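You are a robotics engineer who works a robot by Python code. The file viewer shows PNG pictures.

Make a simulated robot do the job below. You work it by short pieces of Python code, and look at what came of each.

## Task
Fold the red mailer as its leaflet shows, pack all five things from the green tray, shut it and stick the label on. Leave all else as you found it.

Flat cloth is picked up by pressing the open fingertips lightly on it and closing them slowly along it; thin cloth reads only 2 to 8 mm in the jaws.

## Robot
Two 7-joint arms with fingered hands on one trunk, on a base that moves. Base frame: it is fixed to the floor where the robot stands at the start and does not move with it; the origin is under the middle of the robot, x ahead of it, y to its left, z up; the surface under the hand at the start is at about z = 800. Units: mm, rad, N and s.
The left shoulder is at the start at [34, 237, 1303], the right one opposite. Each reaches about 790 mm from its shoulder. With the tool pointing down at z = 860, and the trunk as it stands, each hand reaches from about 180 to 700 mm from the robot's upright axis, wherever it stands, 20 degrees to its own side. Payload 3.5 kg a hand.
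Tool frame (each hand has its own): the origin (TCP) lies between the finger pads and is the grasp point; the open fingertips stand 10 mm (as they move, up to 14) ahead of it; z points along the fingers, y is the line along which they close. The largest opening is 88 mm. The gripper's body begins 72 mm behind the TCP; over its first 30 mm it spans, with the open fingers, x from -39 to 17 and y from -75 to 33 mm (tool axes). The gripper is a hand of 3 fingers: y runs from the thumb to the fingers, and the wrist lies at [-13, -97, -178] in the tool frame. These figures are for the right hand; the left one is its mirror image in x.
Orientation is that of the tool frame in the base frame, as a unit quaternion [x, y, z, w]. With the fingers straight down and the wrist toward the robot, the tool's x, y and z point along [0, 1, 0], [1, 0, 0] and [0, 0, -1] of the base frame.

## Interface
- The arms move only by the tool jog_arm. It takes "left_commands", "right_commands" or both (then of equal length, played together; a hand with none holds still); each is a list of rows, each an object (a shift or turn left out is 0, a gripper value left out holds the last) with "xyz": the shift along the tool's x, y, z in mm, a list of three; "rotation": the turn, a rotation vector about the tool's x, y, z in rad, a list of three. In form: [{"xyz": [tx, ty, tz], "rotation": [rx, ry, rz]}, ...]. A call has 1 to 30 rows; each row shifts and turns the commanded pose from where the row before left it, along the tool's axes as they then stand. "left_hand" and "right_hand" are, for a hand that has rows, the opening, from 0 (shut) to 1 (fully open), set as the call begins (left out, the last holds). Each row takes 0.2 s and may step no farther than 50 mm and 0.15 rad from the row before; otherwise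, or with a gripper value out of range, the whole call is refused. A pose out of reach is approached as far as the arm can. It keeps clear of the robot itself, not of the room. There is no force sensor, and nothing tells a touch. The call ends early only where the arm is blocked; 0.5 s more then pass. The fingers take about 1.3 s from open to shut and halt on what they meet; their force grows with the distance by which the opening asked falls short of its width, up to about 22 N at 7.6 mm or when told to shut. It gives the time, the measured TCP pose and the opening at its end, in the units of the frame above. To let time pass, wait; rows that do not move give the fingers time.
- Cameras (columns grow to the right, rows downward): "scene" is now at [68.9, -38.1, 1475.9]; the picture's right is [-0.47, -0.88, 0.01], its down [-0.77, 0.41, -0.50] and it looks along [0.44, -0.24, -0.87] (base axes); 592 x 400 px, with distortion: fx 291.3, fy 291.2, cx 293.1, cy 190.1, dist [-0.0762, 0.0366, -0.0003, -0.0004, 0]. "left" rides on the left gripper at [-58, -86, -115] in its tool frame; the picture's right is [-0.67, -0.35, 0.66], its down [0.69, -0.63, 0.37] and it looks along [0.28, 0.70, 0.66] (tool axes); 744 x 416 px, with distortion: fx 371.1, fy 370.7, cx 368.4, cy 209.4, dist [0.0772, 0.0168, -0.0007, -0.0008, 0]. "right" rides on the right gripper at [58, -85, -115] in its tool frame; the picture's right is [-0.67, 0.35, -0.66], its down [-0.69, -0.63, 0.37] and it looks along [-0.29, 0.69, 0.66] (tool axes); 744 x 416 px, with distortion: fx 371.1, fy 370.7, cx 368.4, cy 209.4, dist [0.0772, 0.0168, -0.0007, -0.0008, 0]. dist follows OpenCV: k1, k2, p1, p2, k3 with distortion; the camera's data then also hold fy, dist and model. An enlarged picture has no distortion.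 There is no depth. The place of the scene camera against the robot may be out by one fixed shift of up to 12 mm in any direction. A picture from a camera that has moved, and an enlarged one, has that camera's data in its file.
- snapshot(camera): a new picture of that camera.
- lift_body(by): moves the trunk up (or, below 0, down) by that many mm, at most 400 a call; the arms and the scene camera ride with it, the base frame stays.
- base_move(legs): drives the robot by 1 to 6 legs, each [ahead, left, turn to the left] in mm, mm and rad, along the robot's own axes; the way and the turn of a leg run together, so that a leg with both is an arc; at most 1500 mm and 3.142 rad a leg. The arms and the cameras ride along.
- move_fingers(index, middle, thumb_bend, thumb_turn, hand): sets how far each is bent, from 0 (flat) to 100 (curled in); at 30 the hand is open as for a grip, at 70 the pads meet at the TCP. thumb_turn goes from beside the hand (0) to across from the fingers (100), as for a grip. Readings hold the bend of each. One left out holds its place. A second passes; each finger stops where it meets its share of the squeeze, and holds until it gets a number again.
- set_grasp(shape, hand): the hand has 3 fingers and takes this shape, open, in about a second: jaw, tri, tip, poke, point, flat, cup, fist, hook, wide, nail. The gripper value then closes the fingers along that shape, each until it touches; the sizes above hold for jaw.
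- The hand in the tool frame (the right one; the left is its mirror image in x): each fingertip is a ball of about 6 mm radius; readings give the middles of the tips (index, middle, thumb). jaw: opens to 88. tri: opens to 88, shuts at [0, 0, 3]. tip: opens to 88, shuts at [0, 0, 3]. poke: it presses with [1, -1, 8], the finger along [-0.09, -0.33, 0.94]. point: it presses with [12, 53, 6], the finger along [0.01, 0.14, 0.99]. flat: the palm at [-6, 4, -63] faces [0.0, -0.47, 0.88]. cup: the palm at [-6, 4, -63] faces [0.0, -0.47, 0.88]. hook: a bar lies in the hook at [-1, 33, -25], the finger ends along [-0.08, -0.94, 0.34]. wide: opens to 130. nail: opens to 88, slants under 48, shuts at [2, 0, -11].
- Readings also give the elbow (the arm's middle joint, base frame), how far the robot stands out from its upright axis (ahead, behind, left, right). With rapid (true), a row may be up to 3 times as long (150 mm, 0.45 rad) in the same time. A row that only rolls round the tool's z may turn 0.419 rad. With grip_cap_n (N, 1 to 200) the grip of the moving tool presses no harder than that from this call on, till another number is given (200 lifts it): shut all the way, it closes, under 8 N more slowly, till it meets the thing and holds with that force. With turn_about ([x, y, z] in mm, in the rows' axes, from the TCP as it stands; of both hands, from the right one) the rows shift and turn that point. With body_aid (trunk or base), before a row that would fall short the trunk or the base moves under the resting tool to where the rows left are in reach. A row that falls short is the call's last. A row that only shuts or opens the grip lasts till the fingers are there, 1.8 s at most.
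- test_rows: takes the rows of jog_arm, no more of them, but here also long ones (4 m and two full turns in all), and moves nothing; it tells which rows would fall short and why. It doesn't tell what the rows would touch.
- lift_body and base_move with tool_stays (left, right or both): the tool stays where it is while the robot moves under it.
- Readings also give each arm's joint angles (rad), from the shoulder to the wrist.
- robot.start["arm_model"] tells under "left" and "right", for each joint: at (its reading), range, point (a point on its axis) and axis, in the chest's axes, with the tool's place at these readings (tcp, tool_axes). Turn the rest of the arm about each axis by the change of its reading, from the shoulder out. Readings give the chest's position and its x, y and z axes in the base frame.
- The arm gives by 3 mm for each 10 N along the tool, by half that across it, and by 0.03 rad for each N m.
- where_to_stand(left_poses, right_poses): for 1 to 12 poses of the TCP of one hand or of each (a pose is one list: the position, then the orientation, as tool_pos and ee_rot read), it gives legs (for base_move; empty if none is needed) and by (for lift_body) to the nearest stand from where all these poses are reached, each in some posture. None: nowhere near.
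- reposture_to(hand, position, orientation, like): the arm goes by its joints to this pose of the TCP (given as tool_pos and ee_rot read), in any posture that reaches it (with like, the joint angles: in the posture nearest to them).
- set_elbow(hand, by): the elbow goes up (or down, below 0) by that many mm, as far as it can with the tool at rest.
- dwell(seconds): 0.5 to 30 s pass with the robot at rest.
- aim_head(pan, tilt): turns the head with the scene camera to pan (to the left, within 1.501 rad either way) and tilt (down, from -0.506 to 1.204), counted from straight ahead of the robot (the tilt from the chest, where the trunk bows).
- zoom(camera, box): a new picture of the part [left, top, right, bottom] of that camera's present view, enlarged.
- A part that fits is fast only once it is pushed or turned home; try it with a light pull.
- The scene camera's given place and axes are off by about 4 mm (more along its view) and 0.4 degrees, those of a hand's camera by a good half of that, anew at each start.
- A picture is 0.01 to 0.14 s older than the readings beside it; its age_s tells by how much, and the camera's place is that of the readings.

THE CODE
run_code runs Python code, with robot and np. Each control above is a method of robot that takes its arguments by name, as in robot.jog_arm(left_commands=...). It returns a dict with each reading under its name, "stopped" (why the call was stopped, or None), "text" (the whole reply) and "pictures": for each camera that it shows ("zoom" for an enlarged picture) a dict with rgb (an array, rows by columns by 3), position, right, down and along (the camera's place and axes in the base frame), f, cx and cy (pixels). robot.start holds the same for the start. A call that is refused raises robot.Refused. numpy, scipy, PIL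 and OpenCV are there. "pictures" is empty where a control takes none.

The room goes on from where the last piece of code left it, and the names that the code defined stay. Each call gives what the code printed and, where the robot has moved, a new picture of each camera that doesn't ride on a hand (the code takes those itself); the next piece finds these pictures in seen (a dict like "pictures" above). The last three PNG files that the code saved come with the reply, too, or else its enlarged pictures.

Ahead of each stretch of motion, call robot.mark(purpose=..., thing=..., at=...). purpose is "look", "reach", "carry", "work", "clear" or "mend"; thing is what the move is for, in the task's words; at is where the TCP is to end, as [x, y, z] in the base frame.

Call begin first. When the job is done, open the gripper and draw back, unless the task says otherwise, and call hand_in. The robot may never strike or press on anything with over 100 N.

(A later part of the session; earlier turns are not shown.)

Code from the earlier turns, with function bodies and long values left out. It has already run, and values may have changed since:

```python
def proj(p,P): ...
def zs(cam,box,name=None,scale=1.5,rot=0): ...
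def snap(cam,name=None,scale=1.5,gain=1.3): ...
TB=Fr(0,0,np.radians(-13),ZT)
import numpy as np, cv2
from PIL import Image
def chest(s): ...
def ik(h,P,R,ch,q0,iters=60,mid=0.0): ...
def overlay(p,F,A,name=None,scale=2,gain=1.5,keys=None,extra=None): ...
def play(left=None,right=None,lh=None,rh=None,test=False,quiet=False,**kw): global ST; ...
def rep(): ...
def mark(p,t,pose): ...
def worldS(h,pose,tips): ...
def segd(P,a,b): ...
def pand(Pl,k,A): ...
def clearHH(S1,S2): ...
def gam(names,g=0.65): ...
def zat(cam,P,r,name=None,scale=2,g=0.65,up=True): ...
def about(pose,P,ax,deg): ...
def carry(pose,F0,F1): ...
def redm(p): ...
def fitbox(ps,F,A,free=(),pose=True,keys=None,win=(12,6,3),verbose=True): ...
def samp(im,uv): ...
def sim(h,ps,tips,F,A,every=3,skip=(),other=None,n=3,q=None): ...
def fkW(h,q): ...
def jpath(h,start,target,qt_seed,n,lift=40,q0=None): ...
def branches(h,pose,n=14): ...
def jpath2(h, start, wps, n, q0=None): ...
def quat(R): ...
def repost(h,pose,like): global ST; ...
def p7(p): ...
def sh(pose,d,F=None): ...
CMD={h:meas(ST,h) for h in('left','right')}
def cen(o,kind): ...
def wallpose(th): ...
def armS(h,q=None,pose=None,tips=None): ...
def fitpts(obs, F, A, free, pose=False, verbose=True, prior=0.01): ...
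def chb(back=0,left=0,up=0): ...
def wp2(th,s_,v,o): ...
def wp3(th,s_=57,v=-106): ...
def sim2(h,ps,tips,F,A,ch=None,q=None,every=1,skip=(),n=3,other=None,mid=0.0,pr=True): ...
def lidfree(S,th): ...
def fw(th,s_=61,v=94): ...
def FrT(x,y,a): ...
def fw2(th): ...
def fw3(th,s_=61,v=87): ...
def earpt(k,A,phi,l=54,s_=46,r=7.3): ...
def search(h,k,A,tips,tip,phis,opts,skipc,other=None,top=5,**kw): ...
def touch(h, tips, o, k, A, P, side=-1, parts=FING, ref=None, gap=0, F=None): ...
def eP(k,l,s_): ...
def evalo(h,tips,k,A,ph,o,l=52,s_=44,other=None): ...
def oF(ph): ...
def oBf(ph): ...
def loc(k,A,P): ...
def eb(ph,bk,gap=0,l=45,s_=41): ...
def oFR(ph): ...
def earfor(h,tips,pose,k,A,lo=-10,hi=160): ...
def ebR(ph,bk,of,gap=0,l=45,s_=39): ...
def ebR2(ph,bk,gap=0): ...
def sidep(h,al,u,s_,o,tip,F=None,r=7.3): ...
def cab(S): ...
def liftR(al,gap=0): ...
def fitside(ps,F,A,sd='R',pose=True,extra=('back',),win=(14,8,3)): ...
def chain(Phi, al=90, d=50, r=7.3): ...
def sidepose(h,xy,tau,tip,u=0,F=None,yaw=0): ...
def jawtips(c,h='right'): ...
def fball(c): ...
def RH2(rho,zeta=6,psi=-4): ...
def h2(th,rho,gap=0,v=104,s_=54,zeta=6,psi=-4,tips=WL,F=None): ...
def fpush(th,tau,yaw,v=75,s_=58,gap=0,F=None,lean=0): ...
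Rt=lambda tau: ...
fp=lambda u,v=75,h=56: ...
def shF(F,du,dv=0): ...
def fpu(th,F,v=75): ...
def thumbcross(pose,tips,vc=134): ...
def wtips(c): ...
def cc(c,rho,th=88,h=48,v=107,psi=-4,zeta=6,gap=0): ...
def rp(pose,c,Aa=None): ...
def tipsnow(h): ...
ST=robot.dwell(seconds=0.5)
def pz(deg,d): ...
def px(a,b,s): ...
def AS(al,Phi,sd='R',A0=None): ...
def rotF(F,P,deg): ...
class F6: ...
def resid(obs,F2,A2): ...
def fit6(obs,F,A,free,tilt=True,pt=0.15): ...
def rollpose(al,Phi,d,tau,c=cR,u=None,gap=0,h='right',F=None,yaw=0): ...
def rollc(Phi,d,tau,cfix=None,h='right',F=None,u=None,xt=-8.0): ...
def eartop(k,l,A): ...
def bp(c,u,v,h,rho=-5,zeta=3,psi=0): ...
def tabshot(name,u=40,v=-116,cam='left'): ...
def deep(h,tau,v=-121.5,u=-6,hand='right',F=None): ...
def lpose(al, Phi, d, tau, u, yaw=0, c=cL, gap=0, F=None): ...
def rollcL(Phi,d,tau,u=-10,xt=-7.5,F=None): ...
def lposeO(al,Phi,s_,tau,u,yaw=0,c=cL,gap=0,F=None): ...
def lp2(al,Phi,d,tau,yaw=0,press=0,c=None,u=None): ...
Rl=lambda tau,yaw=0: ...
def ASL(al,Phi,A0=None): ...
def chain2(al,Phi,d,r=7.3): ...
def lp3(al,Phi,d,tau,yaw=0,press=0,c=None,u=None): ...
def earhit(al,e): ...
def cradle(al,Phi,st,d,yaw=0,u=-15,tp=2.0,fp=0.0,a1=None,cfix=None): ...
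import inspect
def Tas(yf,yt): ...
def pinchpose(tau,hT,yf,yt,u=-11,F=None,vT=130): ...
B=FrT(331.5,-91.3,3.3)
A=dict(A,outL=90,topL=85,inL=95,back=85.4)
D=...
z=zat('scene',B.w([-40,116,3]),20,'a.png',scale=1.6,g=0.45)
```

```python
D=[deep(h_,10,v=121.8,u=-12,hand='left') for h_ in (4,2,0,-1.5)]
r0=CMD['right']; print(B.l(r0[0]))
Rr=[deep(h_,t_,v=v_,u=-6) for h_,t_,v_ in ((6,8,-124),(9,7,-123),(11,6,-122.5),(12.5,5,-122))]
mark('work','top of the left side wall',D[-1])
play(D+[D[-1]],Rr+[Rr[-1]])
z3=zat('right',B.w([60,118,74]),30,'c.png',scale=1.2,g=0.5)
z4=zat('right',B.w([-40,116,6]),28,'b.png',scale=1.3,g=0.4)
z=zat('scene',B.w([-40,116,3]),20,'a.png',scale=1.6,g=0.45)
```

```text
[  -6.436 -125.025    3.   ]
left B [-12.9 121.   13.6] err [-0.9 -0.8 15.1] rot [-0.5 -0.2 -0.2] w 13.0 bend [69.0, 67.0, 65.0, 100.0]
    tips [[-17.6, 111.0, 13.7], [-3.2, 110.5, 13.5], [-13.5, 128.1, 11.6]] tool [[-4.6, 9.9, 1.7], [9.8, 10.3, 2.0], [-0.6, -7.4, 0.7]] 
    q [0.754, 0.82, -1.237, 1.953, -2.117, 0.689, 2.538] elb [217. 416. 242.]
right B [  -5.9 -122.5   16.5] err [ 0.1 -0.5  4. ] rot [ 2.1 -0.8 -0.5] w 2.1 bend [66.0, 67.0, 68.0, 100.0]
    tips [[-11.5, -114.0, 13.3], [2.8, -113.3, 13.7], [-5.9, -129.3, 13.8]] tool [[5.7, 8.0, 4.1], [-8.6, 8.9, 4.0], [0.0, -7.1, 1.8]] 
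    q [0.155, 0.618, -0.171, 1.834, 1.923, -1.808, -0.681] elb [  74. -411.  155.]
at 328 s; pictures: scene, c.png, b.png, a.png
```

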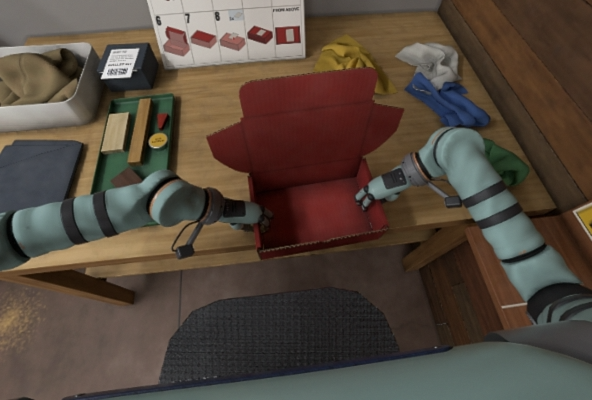

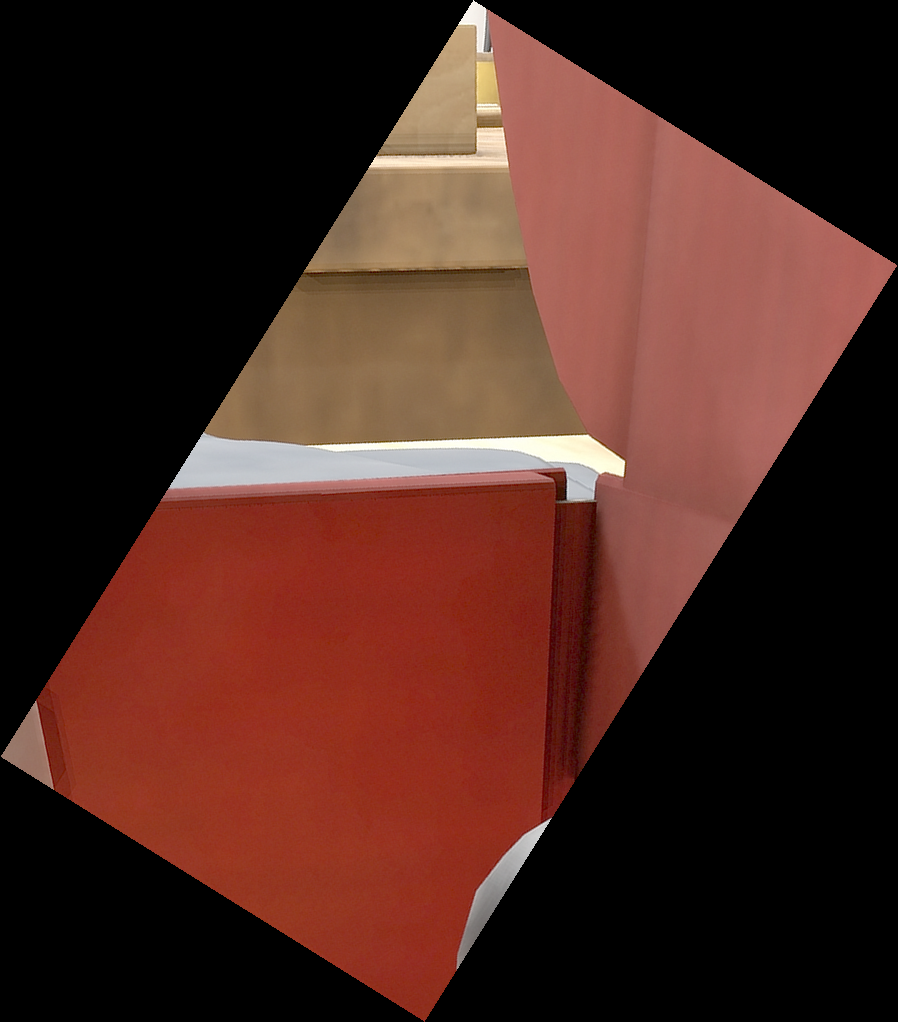

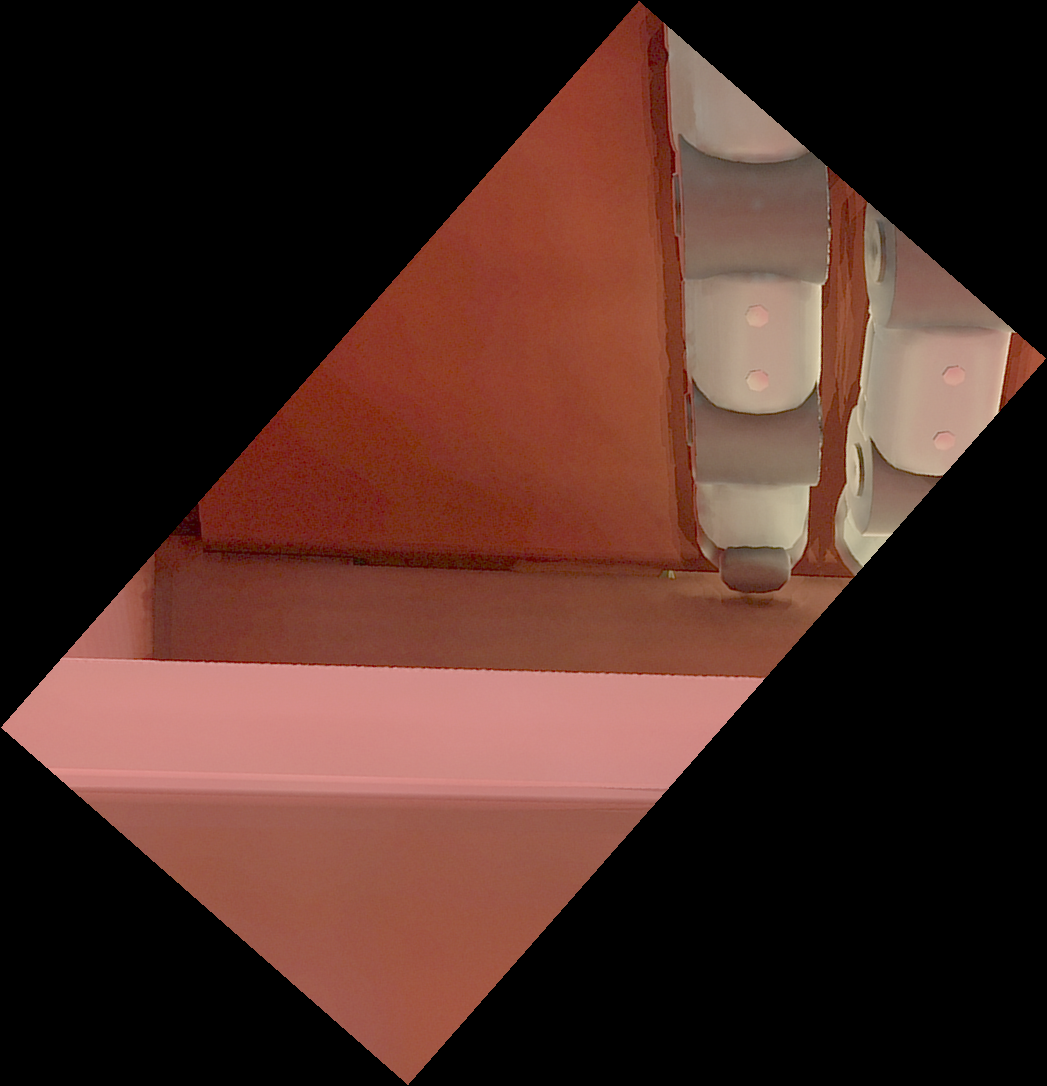

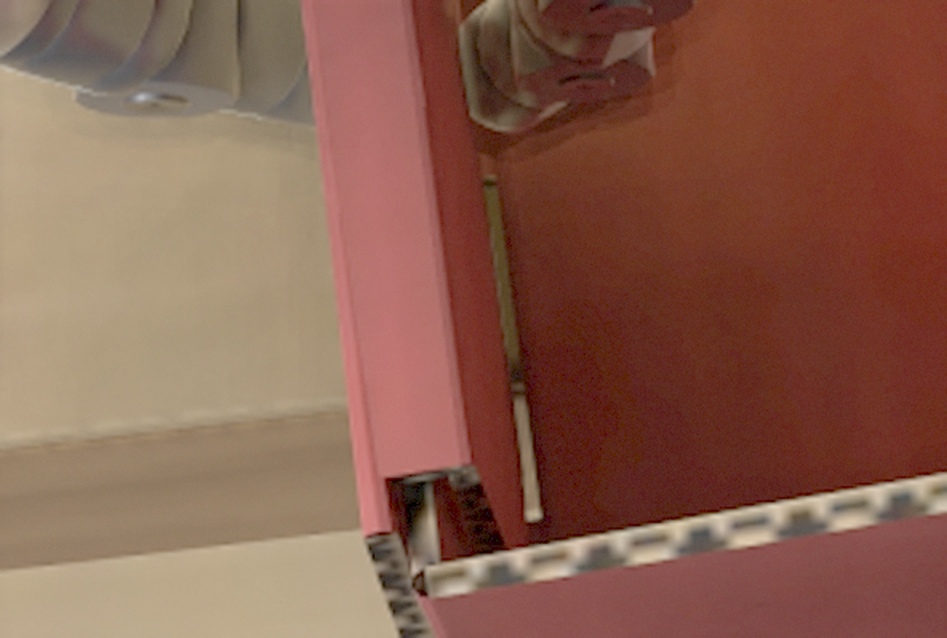

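```python
def tabs2(name,cam,u,v,r=16,gain=1.0,n=4):
    acc=None
    for i in range(n):
        z=zat(cam,B.w([u,v,3]),r); a=np.asarray(z['rgb']).astype(float); acc=a if acc is None else acc+a
    acc/=n
    us=np.arange(u-32,u+32,1/16.); hs=np.arange(12,-6,-1/16.)
    U,H=np.meshgrid(us,hs); P=B.w(np.c_[U.ravel(),np.full(U.size,v),H.ravel()])
    uv=proj(z,P).reshape(U.shape+(2,)).astype(np.float32)
    o=cv2.remap(acc.astype(np.float32),uv[...,0],uv[...,1],cv2.INTER_CUBIC)
    o=np.clip(255*(np.clip(o*gain,0,255)/255)**0.6,0,255).astype(np.uint8)
    return o
ims=[tabs2(None,'right',-40,116,26,2.5),tabs2(None,'right',40,116,26,2.5),tabs2(None,'left',-40,-116,26,1),tabs2(None,'left',40,-116,26,1)]
Image.fromarray(np.vstack(ims)).save('a.png')
zat('right',B.w([0,116,30]),90,'b.png',scale=1.3,g=0.45);
```

```text
at 328 s; pictures: a.png, b.png
```

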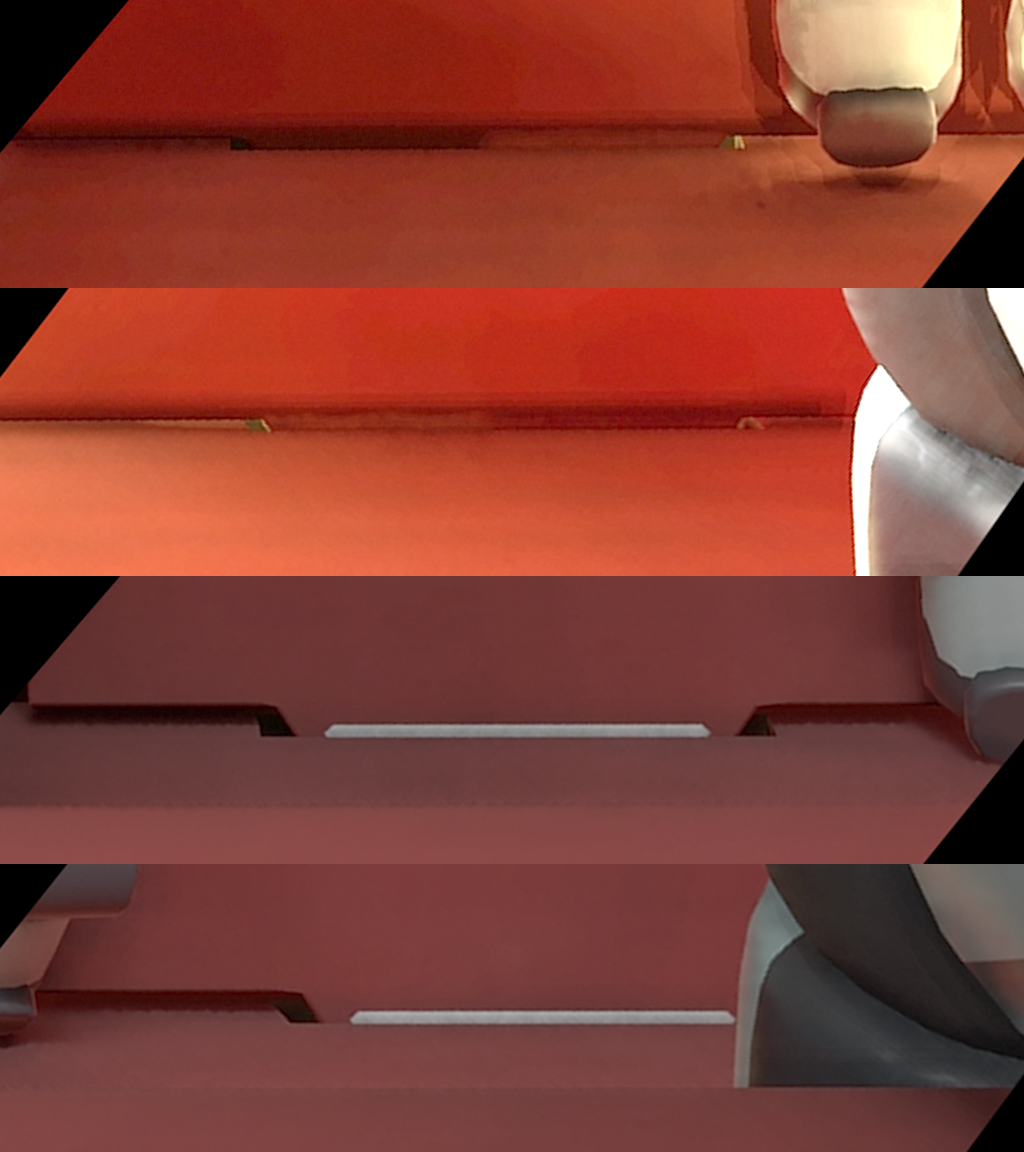

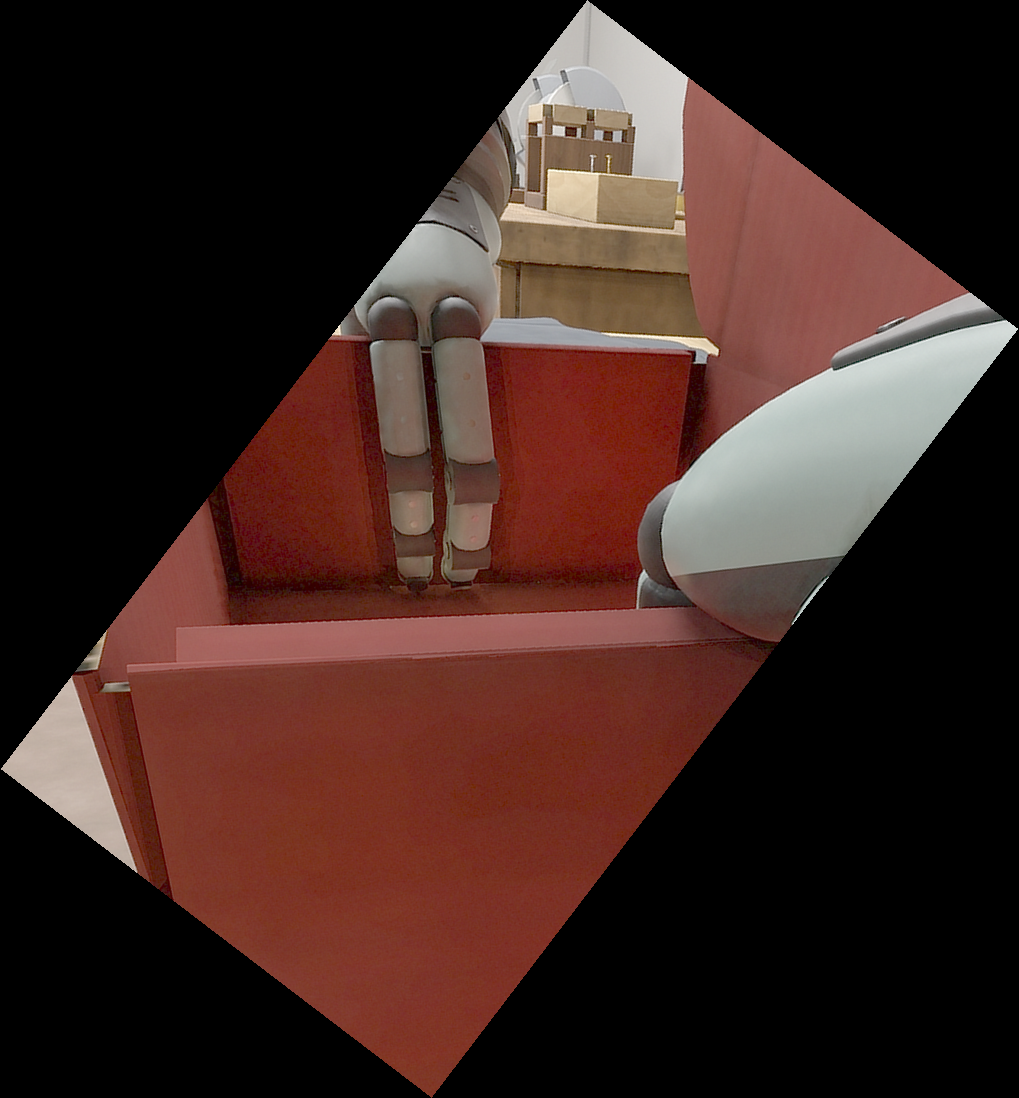

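```python
D=[deep(h_,10,v=121.3,u=-12,hand='left') for h_ in (3,8,13,16.5,18)]
mark('work','left side wall of the mailer',D[-1])
play(D,None,quiet=True)
play([sh(D[-1],[0,-1,1])]*3,None,lh=(32-13)/131)
ims=[tabs2(None,'right',-40,116,26,2.5),tabs2(None,'right',40,116,26,2.5),tabs2(None,'left',-40,-116,26,1),tabs2(None,'left',40,-116,26,1)]
Image.fromarray(np.vstack(ims)).save('a.png')
z=zat('scene',B.w([-40,116,3]),20,'b.png',scale=1.6,g=0.45); print(ST['text'])
```

```text
left B [-13.7 120.   18.6] err [-1.7 -0.3 -0.4] rot [ 0.1  0.1 -0.1] w 18.3 bend [67.0, 64.0, 62.0, 100.0]
    tips [[-19.3, 108.8, 18.3], [-4.7, 106.7, 18.7], [-13.5, 131.6, 15.8]] tool [[-5.6, 11.0, 2.2], [9.0, 13.1, 2.2], [0.2, -11.9, 0.8]] 
    q [0.77, 0.831, -1.243, 1.983, -2.147, 0.703, 2.583] elb [220. 418. 245.]
right B [  -4.7 -121.6   17.1] err [1.3 0.4 4.6] rot [ 2.  -0.7 -0.4] w 2.5 bend [66.0, 67.0, 68.0, 100.0]
    tips [[-10.3, -113.1, 13.9], [4.0, -112.4, 14.3], [-4.8, -128.4, 14.5]] tool [[5.7, 8.0, 4.1], [-8.6, 8.9, 4.0], [0.0, -7.1, 1.8]] 
    q [0.152, 0.618, -0.171, 1.84, 1.923, -1.808, -0.679] elb [  75. -409.  156.]
time_s: 331.4
left_tool_pos: [309.2, -42.9, 816.6]
left_ee_rot: [0.993, -0.085, -0.008, 0.086]
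left_width: 18.3
left_shape: wide
left_bend: [67.0, 64.0, 62.0, 100.0]
left_fingertips: [[-5.6, 11.0, 2.2], [9.0, 13.1, 2.2], [0.2, -11.9, 0.8]]
left_joint angles: [0.77, 0.831, -1.243, 1.983, -2.147, 0.703, 2.583]
left_elbow: [308.6, 358.0, 1043.3]
right_tool_pos: [277.3, -282.6, 815.1]
right_ee_rot: [0.088, 0.994, 0.06, 0.011]
right_width: 2.5
right_shape: jaw
right_bend: [66.0, 67.0, 68.0, 100.0]
right_fingertips: [[5.7, 8.0, 4.1], [-8.6, 8.9, 4.0], [0.0, -7.1, 1.8]]
right_joint angles: [0.152, 0.618, -0.171, 1.84, 1.923, -1.808, -0.679]
right_elbow: [-18.9, -414.9, 953.7]
left joints allow a turn about the tool's z of: [4.538, -0.524]
trunk travel left (down, up): [-278.0, 177.0]
robot x, y, heading: [-13.1, 7.9, -0.227]
stands out: [425.0, 247.0, 479.0, 482.0]
chest position: [-18.2, 3.2, 1201.4]
chest axes: [[0.9706, -0.2248, -0.0862], [0.2256, 0.9742, 0.0004], [0.0839, -0.0199, 0.9963]]
head pan, tilt: [-0.12, 1.0]
at 331 s; pictures: scene, a.png, b.png
```

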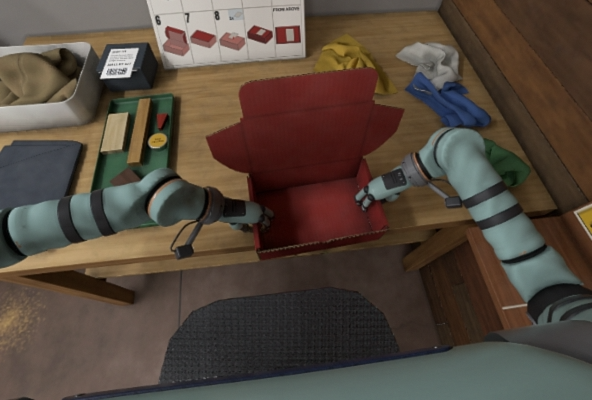

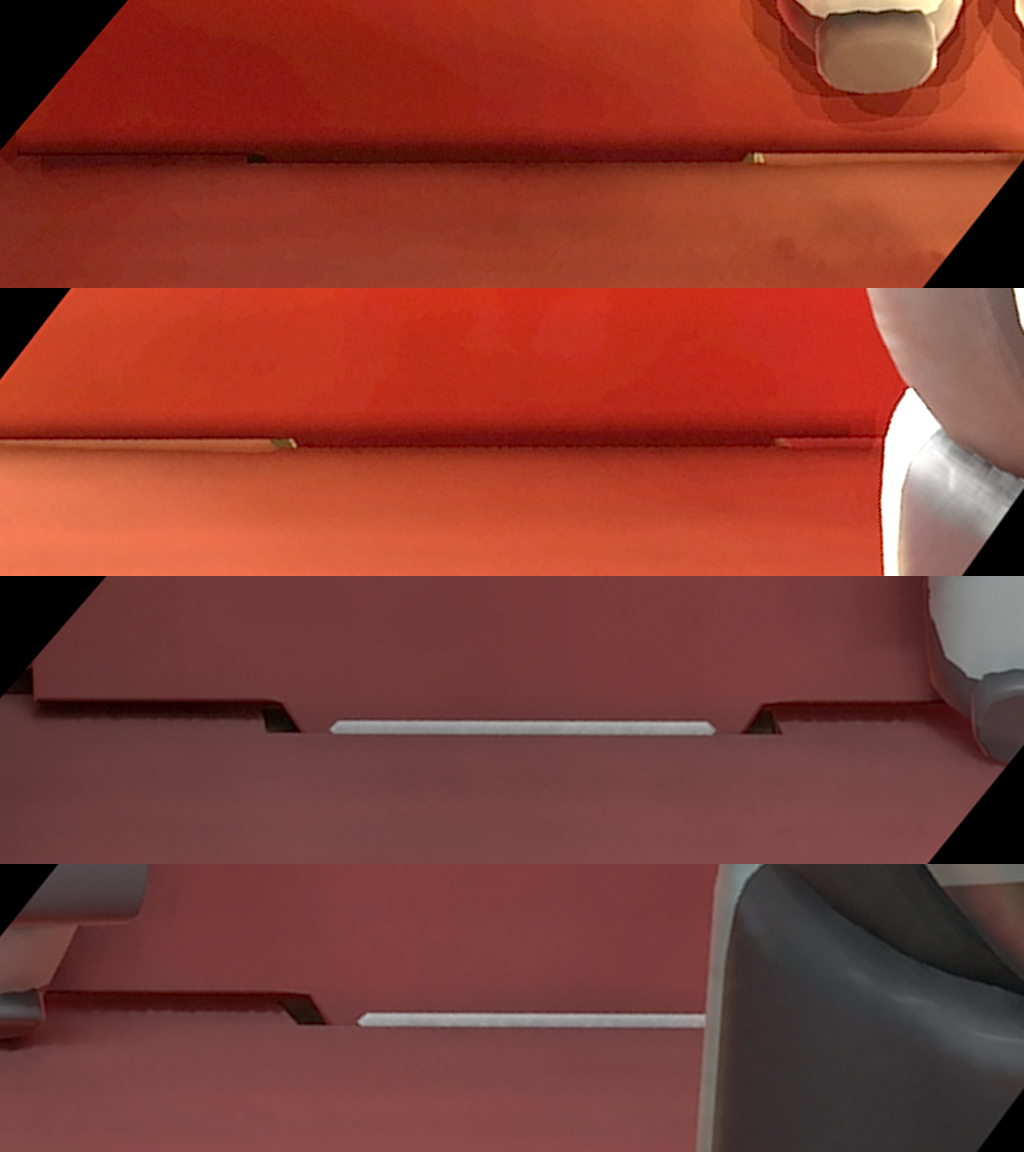

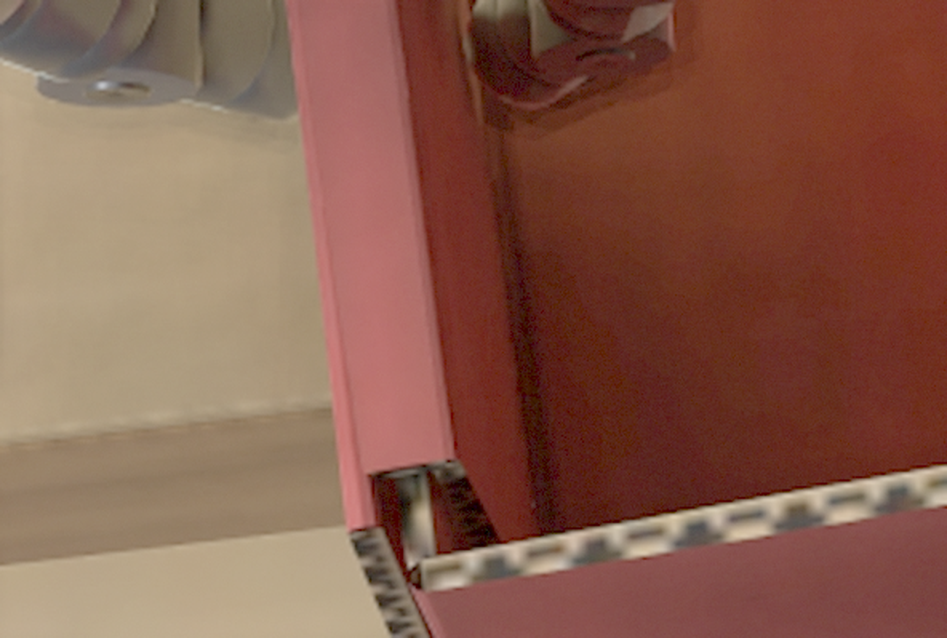

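```python
Rr=[deep(h_,t_,v=v_,u=-6) for h_,t_,v_ in ((9,5.5,-122),(5,6,-122),(1,6.5,-122),(-2,7,-122),(-4,7,-122))]
mark('work','top of the right side wall',Rr[-1])
play([sh(CMD['left'],[0,0.8,0])]*5,Rr+[Rr[-1]],lh=0.0,grip_cap_n=200)
ims=[tabs2(None,'right',-40,116,26,2.5),tabs2(None,'right',40,116,26,2.5),tabs2(None,'left',-40,-116,26,1),tabs2(None,'left',40,-116,26,1)]
Image.fromarray(np.vstack(ims)).save('a.png')
```

```text
left B [-16.3 121.9  17. ] err [-4.3  0.8 -2. ] rot [-0.   0.1 -0.2] w 6.9 bend [69.0, 68.0, 67.0, 100.0]
    tips [[-18.0, 114.2, 16.2], [-7.0, 113.6, 16.3], [-15.1, 129.5, 15.0]] tool [[-1.6, 7.5, 2.1], [9.4, 8.0, 2.1], [1.2, -7.8, 0.6]] 
    q [0.768, 0.829, -1.246, 1.976, -2.136, 0.7, 2.573] elb [220. 418. 245.]
right B [  -5.  -119.5   14.1] err [ 1.   2.5 18.1] rot [ 1.9 -0.6 -0.5] w 2.7 bend [67.0, 67.0, 68.0, 100.0]
    tips [[-10.6, -110.9, 11.2], [4.6, -110.4, 12.0], [-4.6, -127.2, 10.8]] tool [[5.7, 8.0, 4.1], [-9.5, 8.7, 3.6], [-0.4, -8.1, 2.1]] 
    q [0.152, 0.607, -0.162, 1.801, 1.95, -1.798, -0.724] elb [  73. -407.  155.]
at 333 s; pictures: scene, a.png
```

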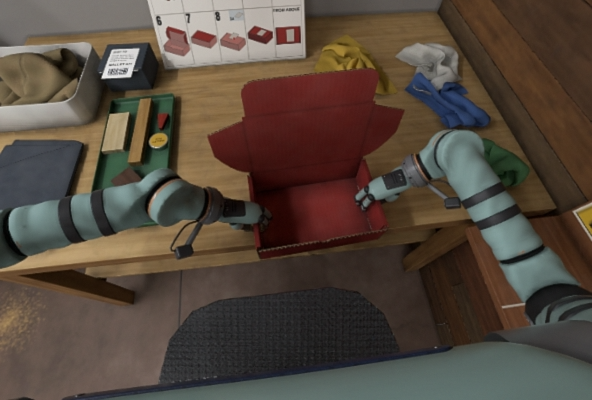

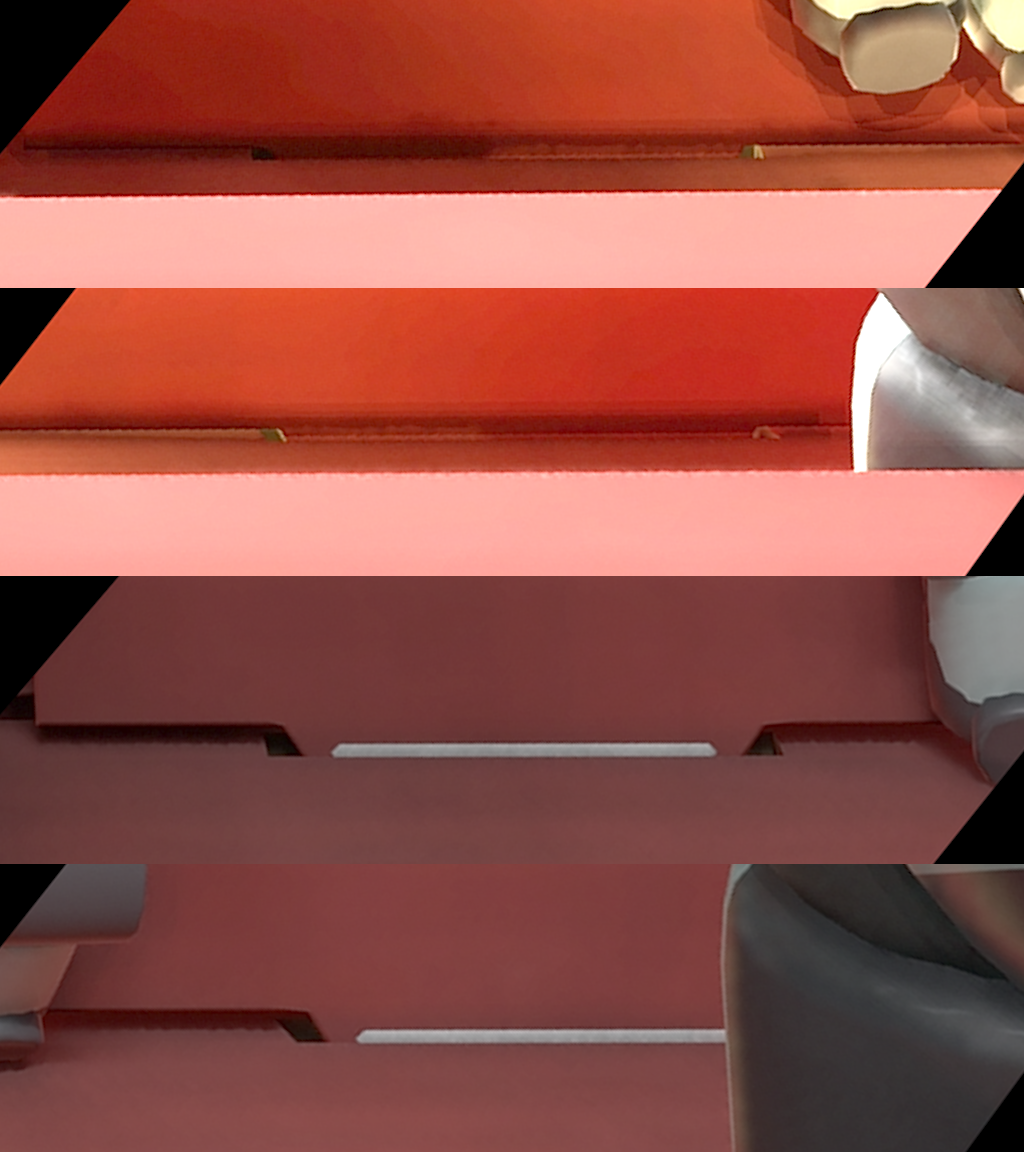

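```python
l0=CMD['left']; r0=deep(12.5,6,v=-121.5,u=-6)
B1=FrT(425,-15,0)
def Fi(t,dh): 
    a=TB.l(B.o); F=FrT(a[0]+(425-a[0])*t,a[1]+(-15-a[1])*t,3.3*(1-t)); return F,dh
path=[Fi(t,dh) for t,dh in ((0.02,5),(0.1,8),(0.26,9),(0.46,9),(0.66,9),(0.84,8),(0.96,5),(1,1),(1,-2))]
LL=[l0,l0]+[sh(carry(l0,B,F),[0,0,dh]) for F,dh in path]
RR=[deep(2,6.7,v=-122,u=-6),deep(9,6.3,v=-121.7,u=-6)]+[sh(carry(r0,B,F),[0,0,dh]) for F,dh in path]
play(LL,RR,test=True)
sim2('left',LL,jawtips(20,'left'),B1,A,every=3,n=1); sim2('right',RR,jawtips(20),B1,A,every=3,n=1);
```

```text
every row is in reach
left fingertips at the last pose, as now bent (base frame): [[421.0, 3.0, 814.0], [432.0, 0.0, 813.0], [428.0, 18.0, 812.0]]
right fingertips at the last pose, as now bent (base frame): [[376.0, -218.0, 812.0], [389.0, -220.0, 813.0], [377.0, -235.0, 812.0]]
0 [ 0.78  0.81 -1.25  1.95 -2.13  0.7   2.57] e0/0 elb [219. 417. 245.] wr [318. 156. 177.] [('front:palm', -5)] 
3 [ 0.8   0.84 -1.24  1.95 -2.05  0.7   2.52] e0/0 elb [223. 422. 254.] wr [329. 163. 185.] [('front:middle1', -2)] 
6 [ 0.86  0.89 -1.21  1.75 -1.64  0.75  2.06] e0/0 elb [231. 429. 275.] wr [389. 206. 186.] [('outL:thumb1', -13)] 
9 [ 0.87  0.87 -1.16  1.58 -1.49  0.86  1.79] e0/0 elb [235. 425. 274.] wr [426. 232. 178.] [('inL:indexT', -3)] 
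10 [ 0.86  0.86 -1.17  1.57 -1.48  0.86  1.79] e0/0 elb [234. 424. 272.] wr [426. 232. 175.] [('inL:indexT', -3)] 
0 [ 0.16  0.6  -0.18  1.77  1.91 -1.8  -0.74] e0/0 elb [  74. -400.  154.] wr [ 352. -329.  167.] [('table:indexT', -6)] 
3 [ 0.2   0.62 -0.2   1.8   1.92 -1.81 -0.66] e0/0 elb [  86. -403.  159.] wr [ 360. -319.  187.] [('table:thumbT', 8)] 
6 [ 0.36  0.51 -0.26  1.66  1.82 -1.78 -0.61] e0/0 elb [ 134. -369.  156.] wr [ 404. -277.  188.] [('outR:middle1', -9)] 
9 [ 0.45  0.43 -0.28  1.53  1.75 -1.74 -0.64] e0/0 elb [ 160. -343.  156.] wr [ 432. -251.  180.] [('topR:palm', -4)] 
10 [ 0.44  0.43 -0.28  1.52  1.75 -1.74 -0.65] e0/0 elb [ 160. -342.  155.] wr [ 432. -251.  177.] [('outR:palm', -4)]
at 333 s; pictures: scene
```

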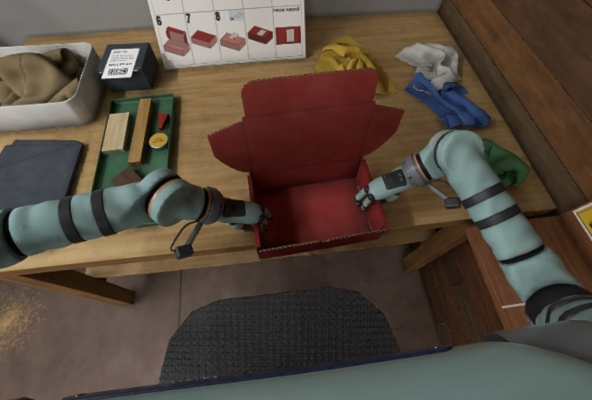

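```python
mark('carry','red mailer',LL[-1])
play(LL,RR)
B=B1; 
ps=zs('scene',[170,0,490,270]); F2,A2=fitbox([ps],B,A,free=('back','flap','wingL','wingR'),keys=['lid','flap','wingL','wingR'])
overlay(ps,B,A2,'a.png',scale=2,keys=['base','front','back','lid','flap','wingL','wingR','outL','outR'])
rep()
zs('scene',[60,20,220,240],'b.png',scale=2);
```

```text
left B [ 91.6 191.3  18.2] err [-1.1 -1.1  1.2] rot [-0.   0.   0.1] w 6.1 bend [70.0, 68.0, 67.0, 100.0]
    tips [[89.6, 183.7, 17.4], [100.8, 182.4, 16.1], [93.2, 198.8, 16.2]] tool [[-1.6, 7.5, 2.1], [9.7, 7.9, 3.5], [1.2, -7.8, 0.6]] 
    q [0.841, 0.883, -1.14, 1.607, -1.51, 0.864, 1.801] elb [233. 424. 272.]
right B [ 87.1 -49.2  18.2] err [2.3 1.  7.7] rot [ 1.5 -0.6 -0.3] w 2.6 bend [66.0, 67.0, 68.0, 100.0]
    tips [[81.9, -40.4, 15.1], [97.0, -40.4, 15.4], [86.6, -56.1, 15.3]] tool [[5.7, 8.0, 4.1], [-9.3, 8.9, 4.1], [0.1, -7.2, 2.0]] 
    q [0.436, 0.443, -0.284, 1.567, 1.765, -1.726, -0.63] elb [ 159. -352.  151.]
fit n 89 med 0.51 TB [432.1 -15.1] ang 0.95 {'back': np.float64(85.1), 'flap': np.float64(1.3), 'wingL': np.float64(0.4), 'wingR': np.float64(3.7)}
left B [-13.1 120.   18.2] err [-1.1 -1.1  1.2] rot [-0.   0.   0.1] w 6.1 bend [70.0, 68.0, 67.0, 100.0]
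    tips [[-14.6, 112.2, 17.4], [-3.3, 111.6, 16.1], [-11.9, 127.5, 16.2]] tool [[-1.6, 7.5, 2.1], [9.7, 7.9, 3.5], [1.2, -7.8, 0.6]] 
    q [0.841, 0.883, -1.14, 1.607, -1.51, 0.864, 1.801] elb [233. 424. 272.]
right B [  -3.7 -120.4   18.2] err [2.3 1.1 7.7] rot [ 1.6 -0.5 -0.3] w 2.6 bend [66.0, 67.0, 68.0, 100.0]
    tips [[-9.4, -111.9, 15.1], [5.6, -111.1, 15.4], [-3.8, -127.3, 15.3]] tool [[5.7, 8.0, 4.1], [-9.3, 8.9, 4.1], [0.1, -7.2, 2.0]] 
    q [0.436, 0.443, -0.284, 1.567, 1.765, -1.726, -0.63] elb [ 159. -352.  151.]
at 335 s; pictures: scene, a.png, b.png
```

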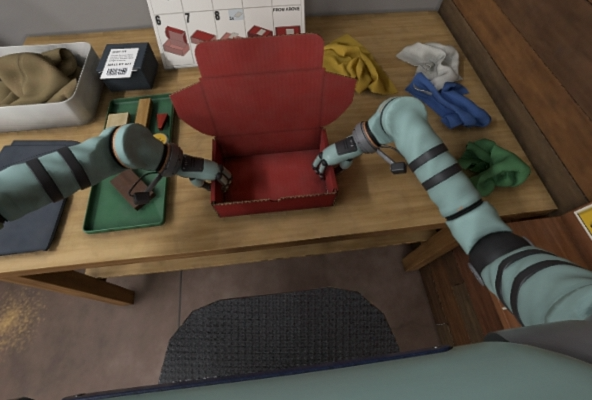

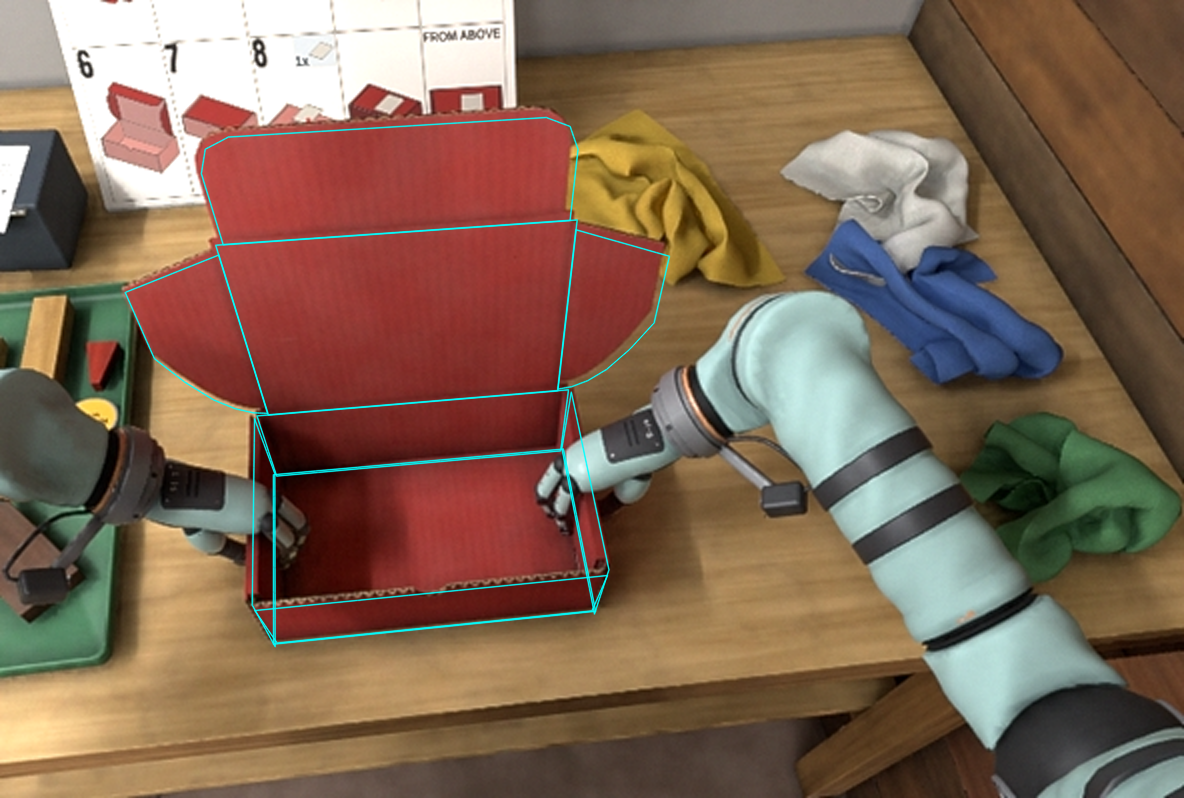

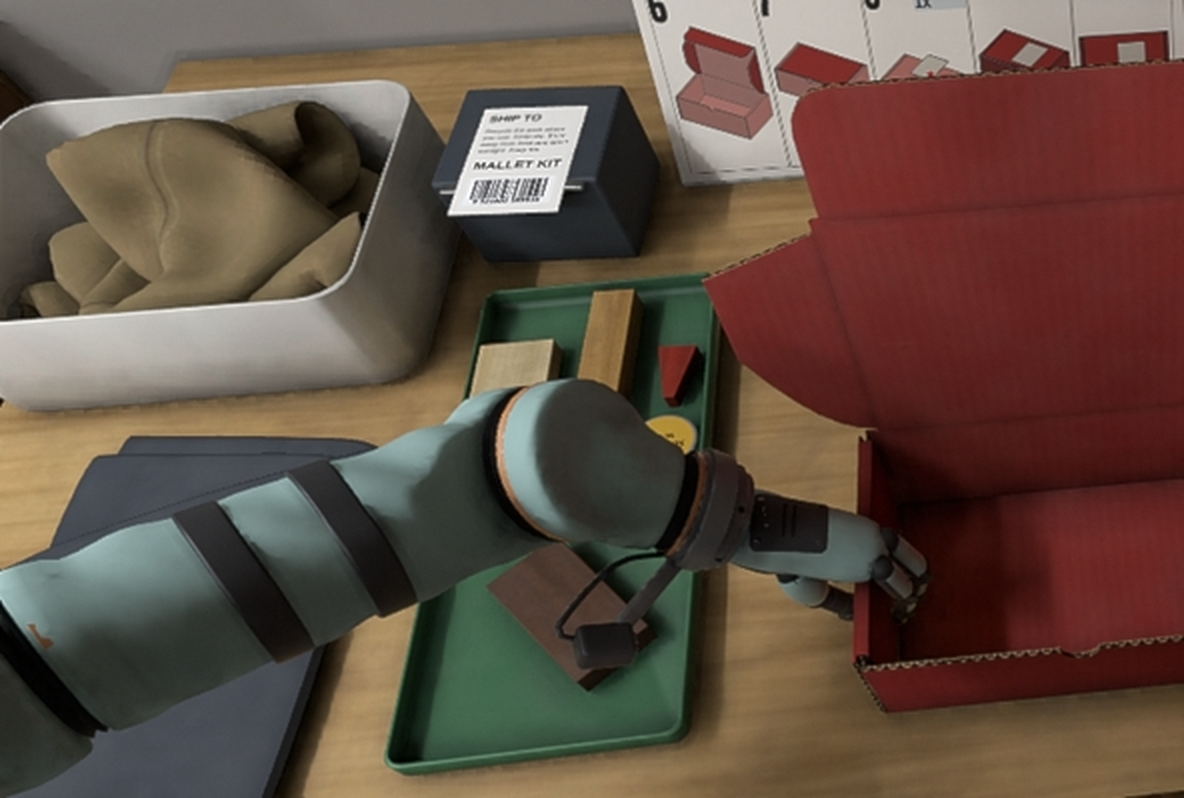

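```python
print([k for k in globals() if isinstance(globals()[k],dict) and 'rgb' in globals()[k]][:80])
pl=snap('left','a.png',scale=1.5,gain=1.6)
zs('scene',[90,85,190,155],'b.png',scale=2); zs('scene',[85,150,185,220],'c.png',scale=2)
print(TB.l(ST['chest position']) if 'chest position' in ST else ST.keys())
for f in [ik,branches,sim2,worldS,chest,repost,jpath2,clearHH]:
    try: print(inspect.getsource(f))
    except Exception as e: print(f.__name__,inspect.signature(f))
```

```text
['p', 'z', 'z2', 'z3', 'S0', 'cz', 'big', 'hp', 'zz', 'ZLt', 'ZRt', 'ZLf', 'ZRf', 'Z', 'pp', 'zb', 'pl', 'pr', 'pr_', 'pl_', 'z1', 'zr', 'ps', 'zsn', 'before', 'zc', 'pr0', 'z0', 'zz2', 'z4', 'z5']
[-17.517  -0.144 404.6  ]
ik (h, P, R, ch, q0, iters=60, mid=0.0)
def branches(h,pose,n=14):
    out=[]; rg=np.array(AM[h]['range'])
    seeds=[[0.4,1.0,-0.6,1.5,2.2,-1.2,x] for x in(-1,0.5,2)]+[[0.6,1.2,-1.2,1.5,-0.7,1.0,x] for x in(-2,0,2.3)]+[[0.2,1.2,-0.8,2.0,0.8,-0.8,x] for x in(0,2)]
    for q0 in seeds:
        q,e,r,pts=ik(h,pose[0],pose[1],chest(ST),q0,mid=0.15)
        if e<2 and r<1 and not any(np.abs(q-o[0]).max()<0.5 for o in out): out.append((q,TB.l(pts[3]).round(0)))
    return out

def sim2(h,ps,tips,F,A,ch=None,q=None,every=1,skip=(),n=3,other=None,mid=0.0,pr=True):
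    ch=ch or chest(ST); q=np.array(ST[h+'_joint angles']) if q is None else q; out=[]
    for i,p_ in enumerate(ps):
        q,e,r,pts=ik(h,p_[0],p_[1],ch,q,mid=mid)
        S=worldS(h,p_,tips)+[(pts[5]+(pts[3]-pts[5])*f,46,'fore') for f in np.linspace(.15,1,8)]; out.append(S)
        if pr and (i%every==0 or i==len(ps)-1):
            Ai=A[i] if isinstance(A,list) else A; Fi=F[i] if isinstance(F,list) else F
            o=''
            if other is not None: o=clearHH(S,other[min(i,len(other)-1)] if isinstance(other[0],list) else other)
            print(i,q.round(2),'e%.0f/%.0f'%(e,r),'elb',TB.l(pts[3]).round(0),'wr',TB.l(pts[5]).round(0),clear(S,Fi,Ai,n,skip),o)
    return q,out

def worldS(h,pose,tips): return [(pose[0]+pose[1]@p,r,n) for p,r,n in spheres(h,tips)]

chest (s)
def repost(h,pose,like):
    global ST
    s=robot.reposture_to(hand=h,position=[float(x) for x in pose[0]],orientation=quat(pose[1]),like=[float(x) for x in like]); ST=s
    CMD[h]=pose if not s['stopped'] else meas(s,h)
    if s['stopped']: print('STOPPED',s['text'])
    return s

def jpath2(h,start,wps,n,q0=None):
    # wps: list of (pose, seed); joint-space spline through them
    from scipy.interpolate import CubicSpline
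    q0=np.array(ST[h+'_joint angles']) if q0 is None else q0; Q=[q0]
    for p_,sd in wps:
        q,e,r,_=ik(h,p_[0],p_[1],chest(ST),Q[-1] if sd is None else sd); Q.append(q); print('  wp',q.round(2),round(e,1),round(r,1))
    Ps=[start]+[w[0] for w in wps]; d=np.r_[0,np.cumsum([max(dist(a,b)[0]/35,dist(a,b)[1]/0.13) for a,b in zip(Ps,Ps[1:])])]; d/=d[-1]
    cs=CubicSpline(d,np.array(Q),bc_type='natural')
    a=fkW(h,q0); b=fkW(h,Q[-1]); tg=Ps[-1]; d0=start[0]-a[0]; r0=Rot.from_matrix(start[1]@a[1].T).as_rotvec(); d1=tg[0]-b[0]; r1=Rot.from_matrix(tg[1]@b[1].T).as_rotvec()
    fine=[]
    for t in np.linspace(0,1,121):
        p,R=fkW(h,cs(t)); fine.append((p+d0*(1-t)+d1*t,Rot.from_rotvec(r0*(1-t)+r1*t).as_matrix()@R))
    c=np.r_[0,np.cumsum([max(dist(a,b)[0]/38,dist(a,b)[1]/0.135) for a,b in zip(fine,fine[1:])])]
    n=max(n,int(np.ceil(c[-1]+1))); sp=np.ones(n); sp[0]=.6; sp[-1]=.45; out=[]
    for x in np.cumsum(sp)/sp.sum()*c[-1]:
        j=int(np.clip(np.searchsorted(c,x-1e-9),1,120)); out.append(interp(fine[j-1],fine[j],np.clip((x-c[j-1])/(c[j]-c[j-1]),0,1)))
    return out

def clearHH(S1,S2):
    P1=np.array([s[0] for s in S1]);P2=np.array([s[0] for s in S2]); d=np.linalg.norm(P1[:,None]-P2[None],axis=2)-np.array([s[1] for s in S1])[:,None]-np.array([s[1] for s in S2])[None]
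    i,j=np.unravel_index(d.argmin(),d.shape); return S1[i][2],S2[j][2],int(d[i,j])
at 335 s; pictures: a.png, b.png, c.png
```

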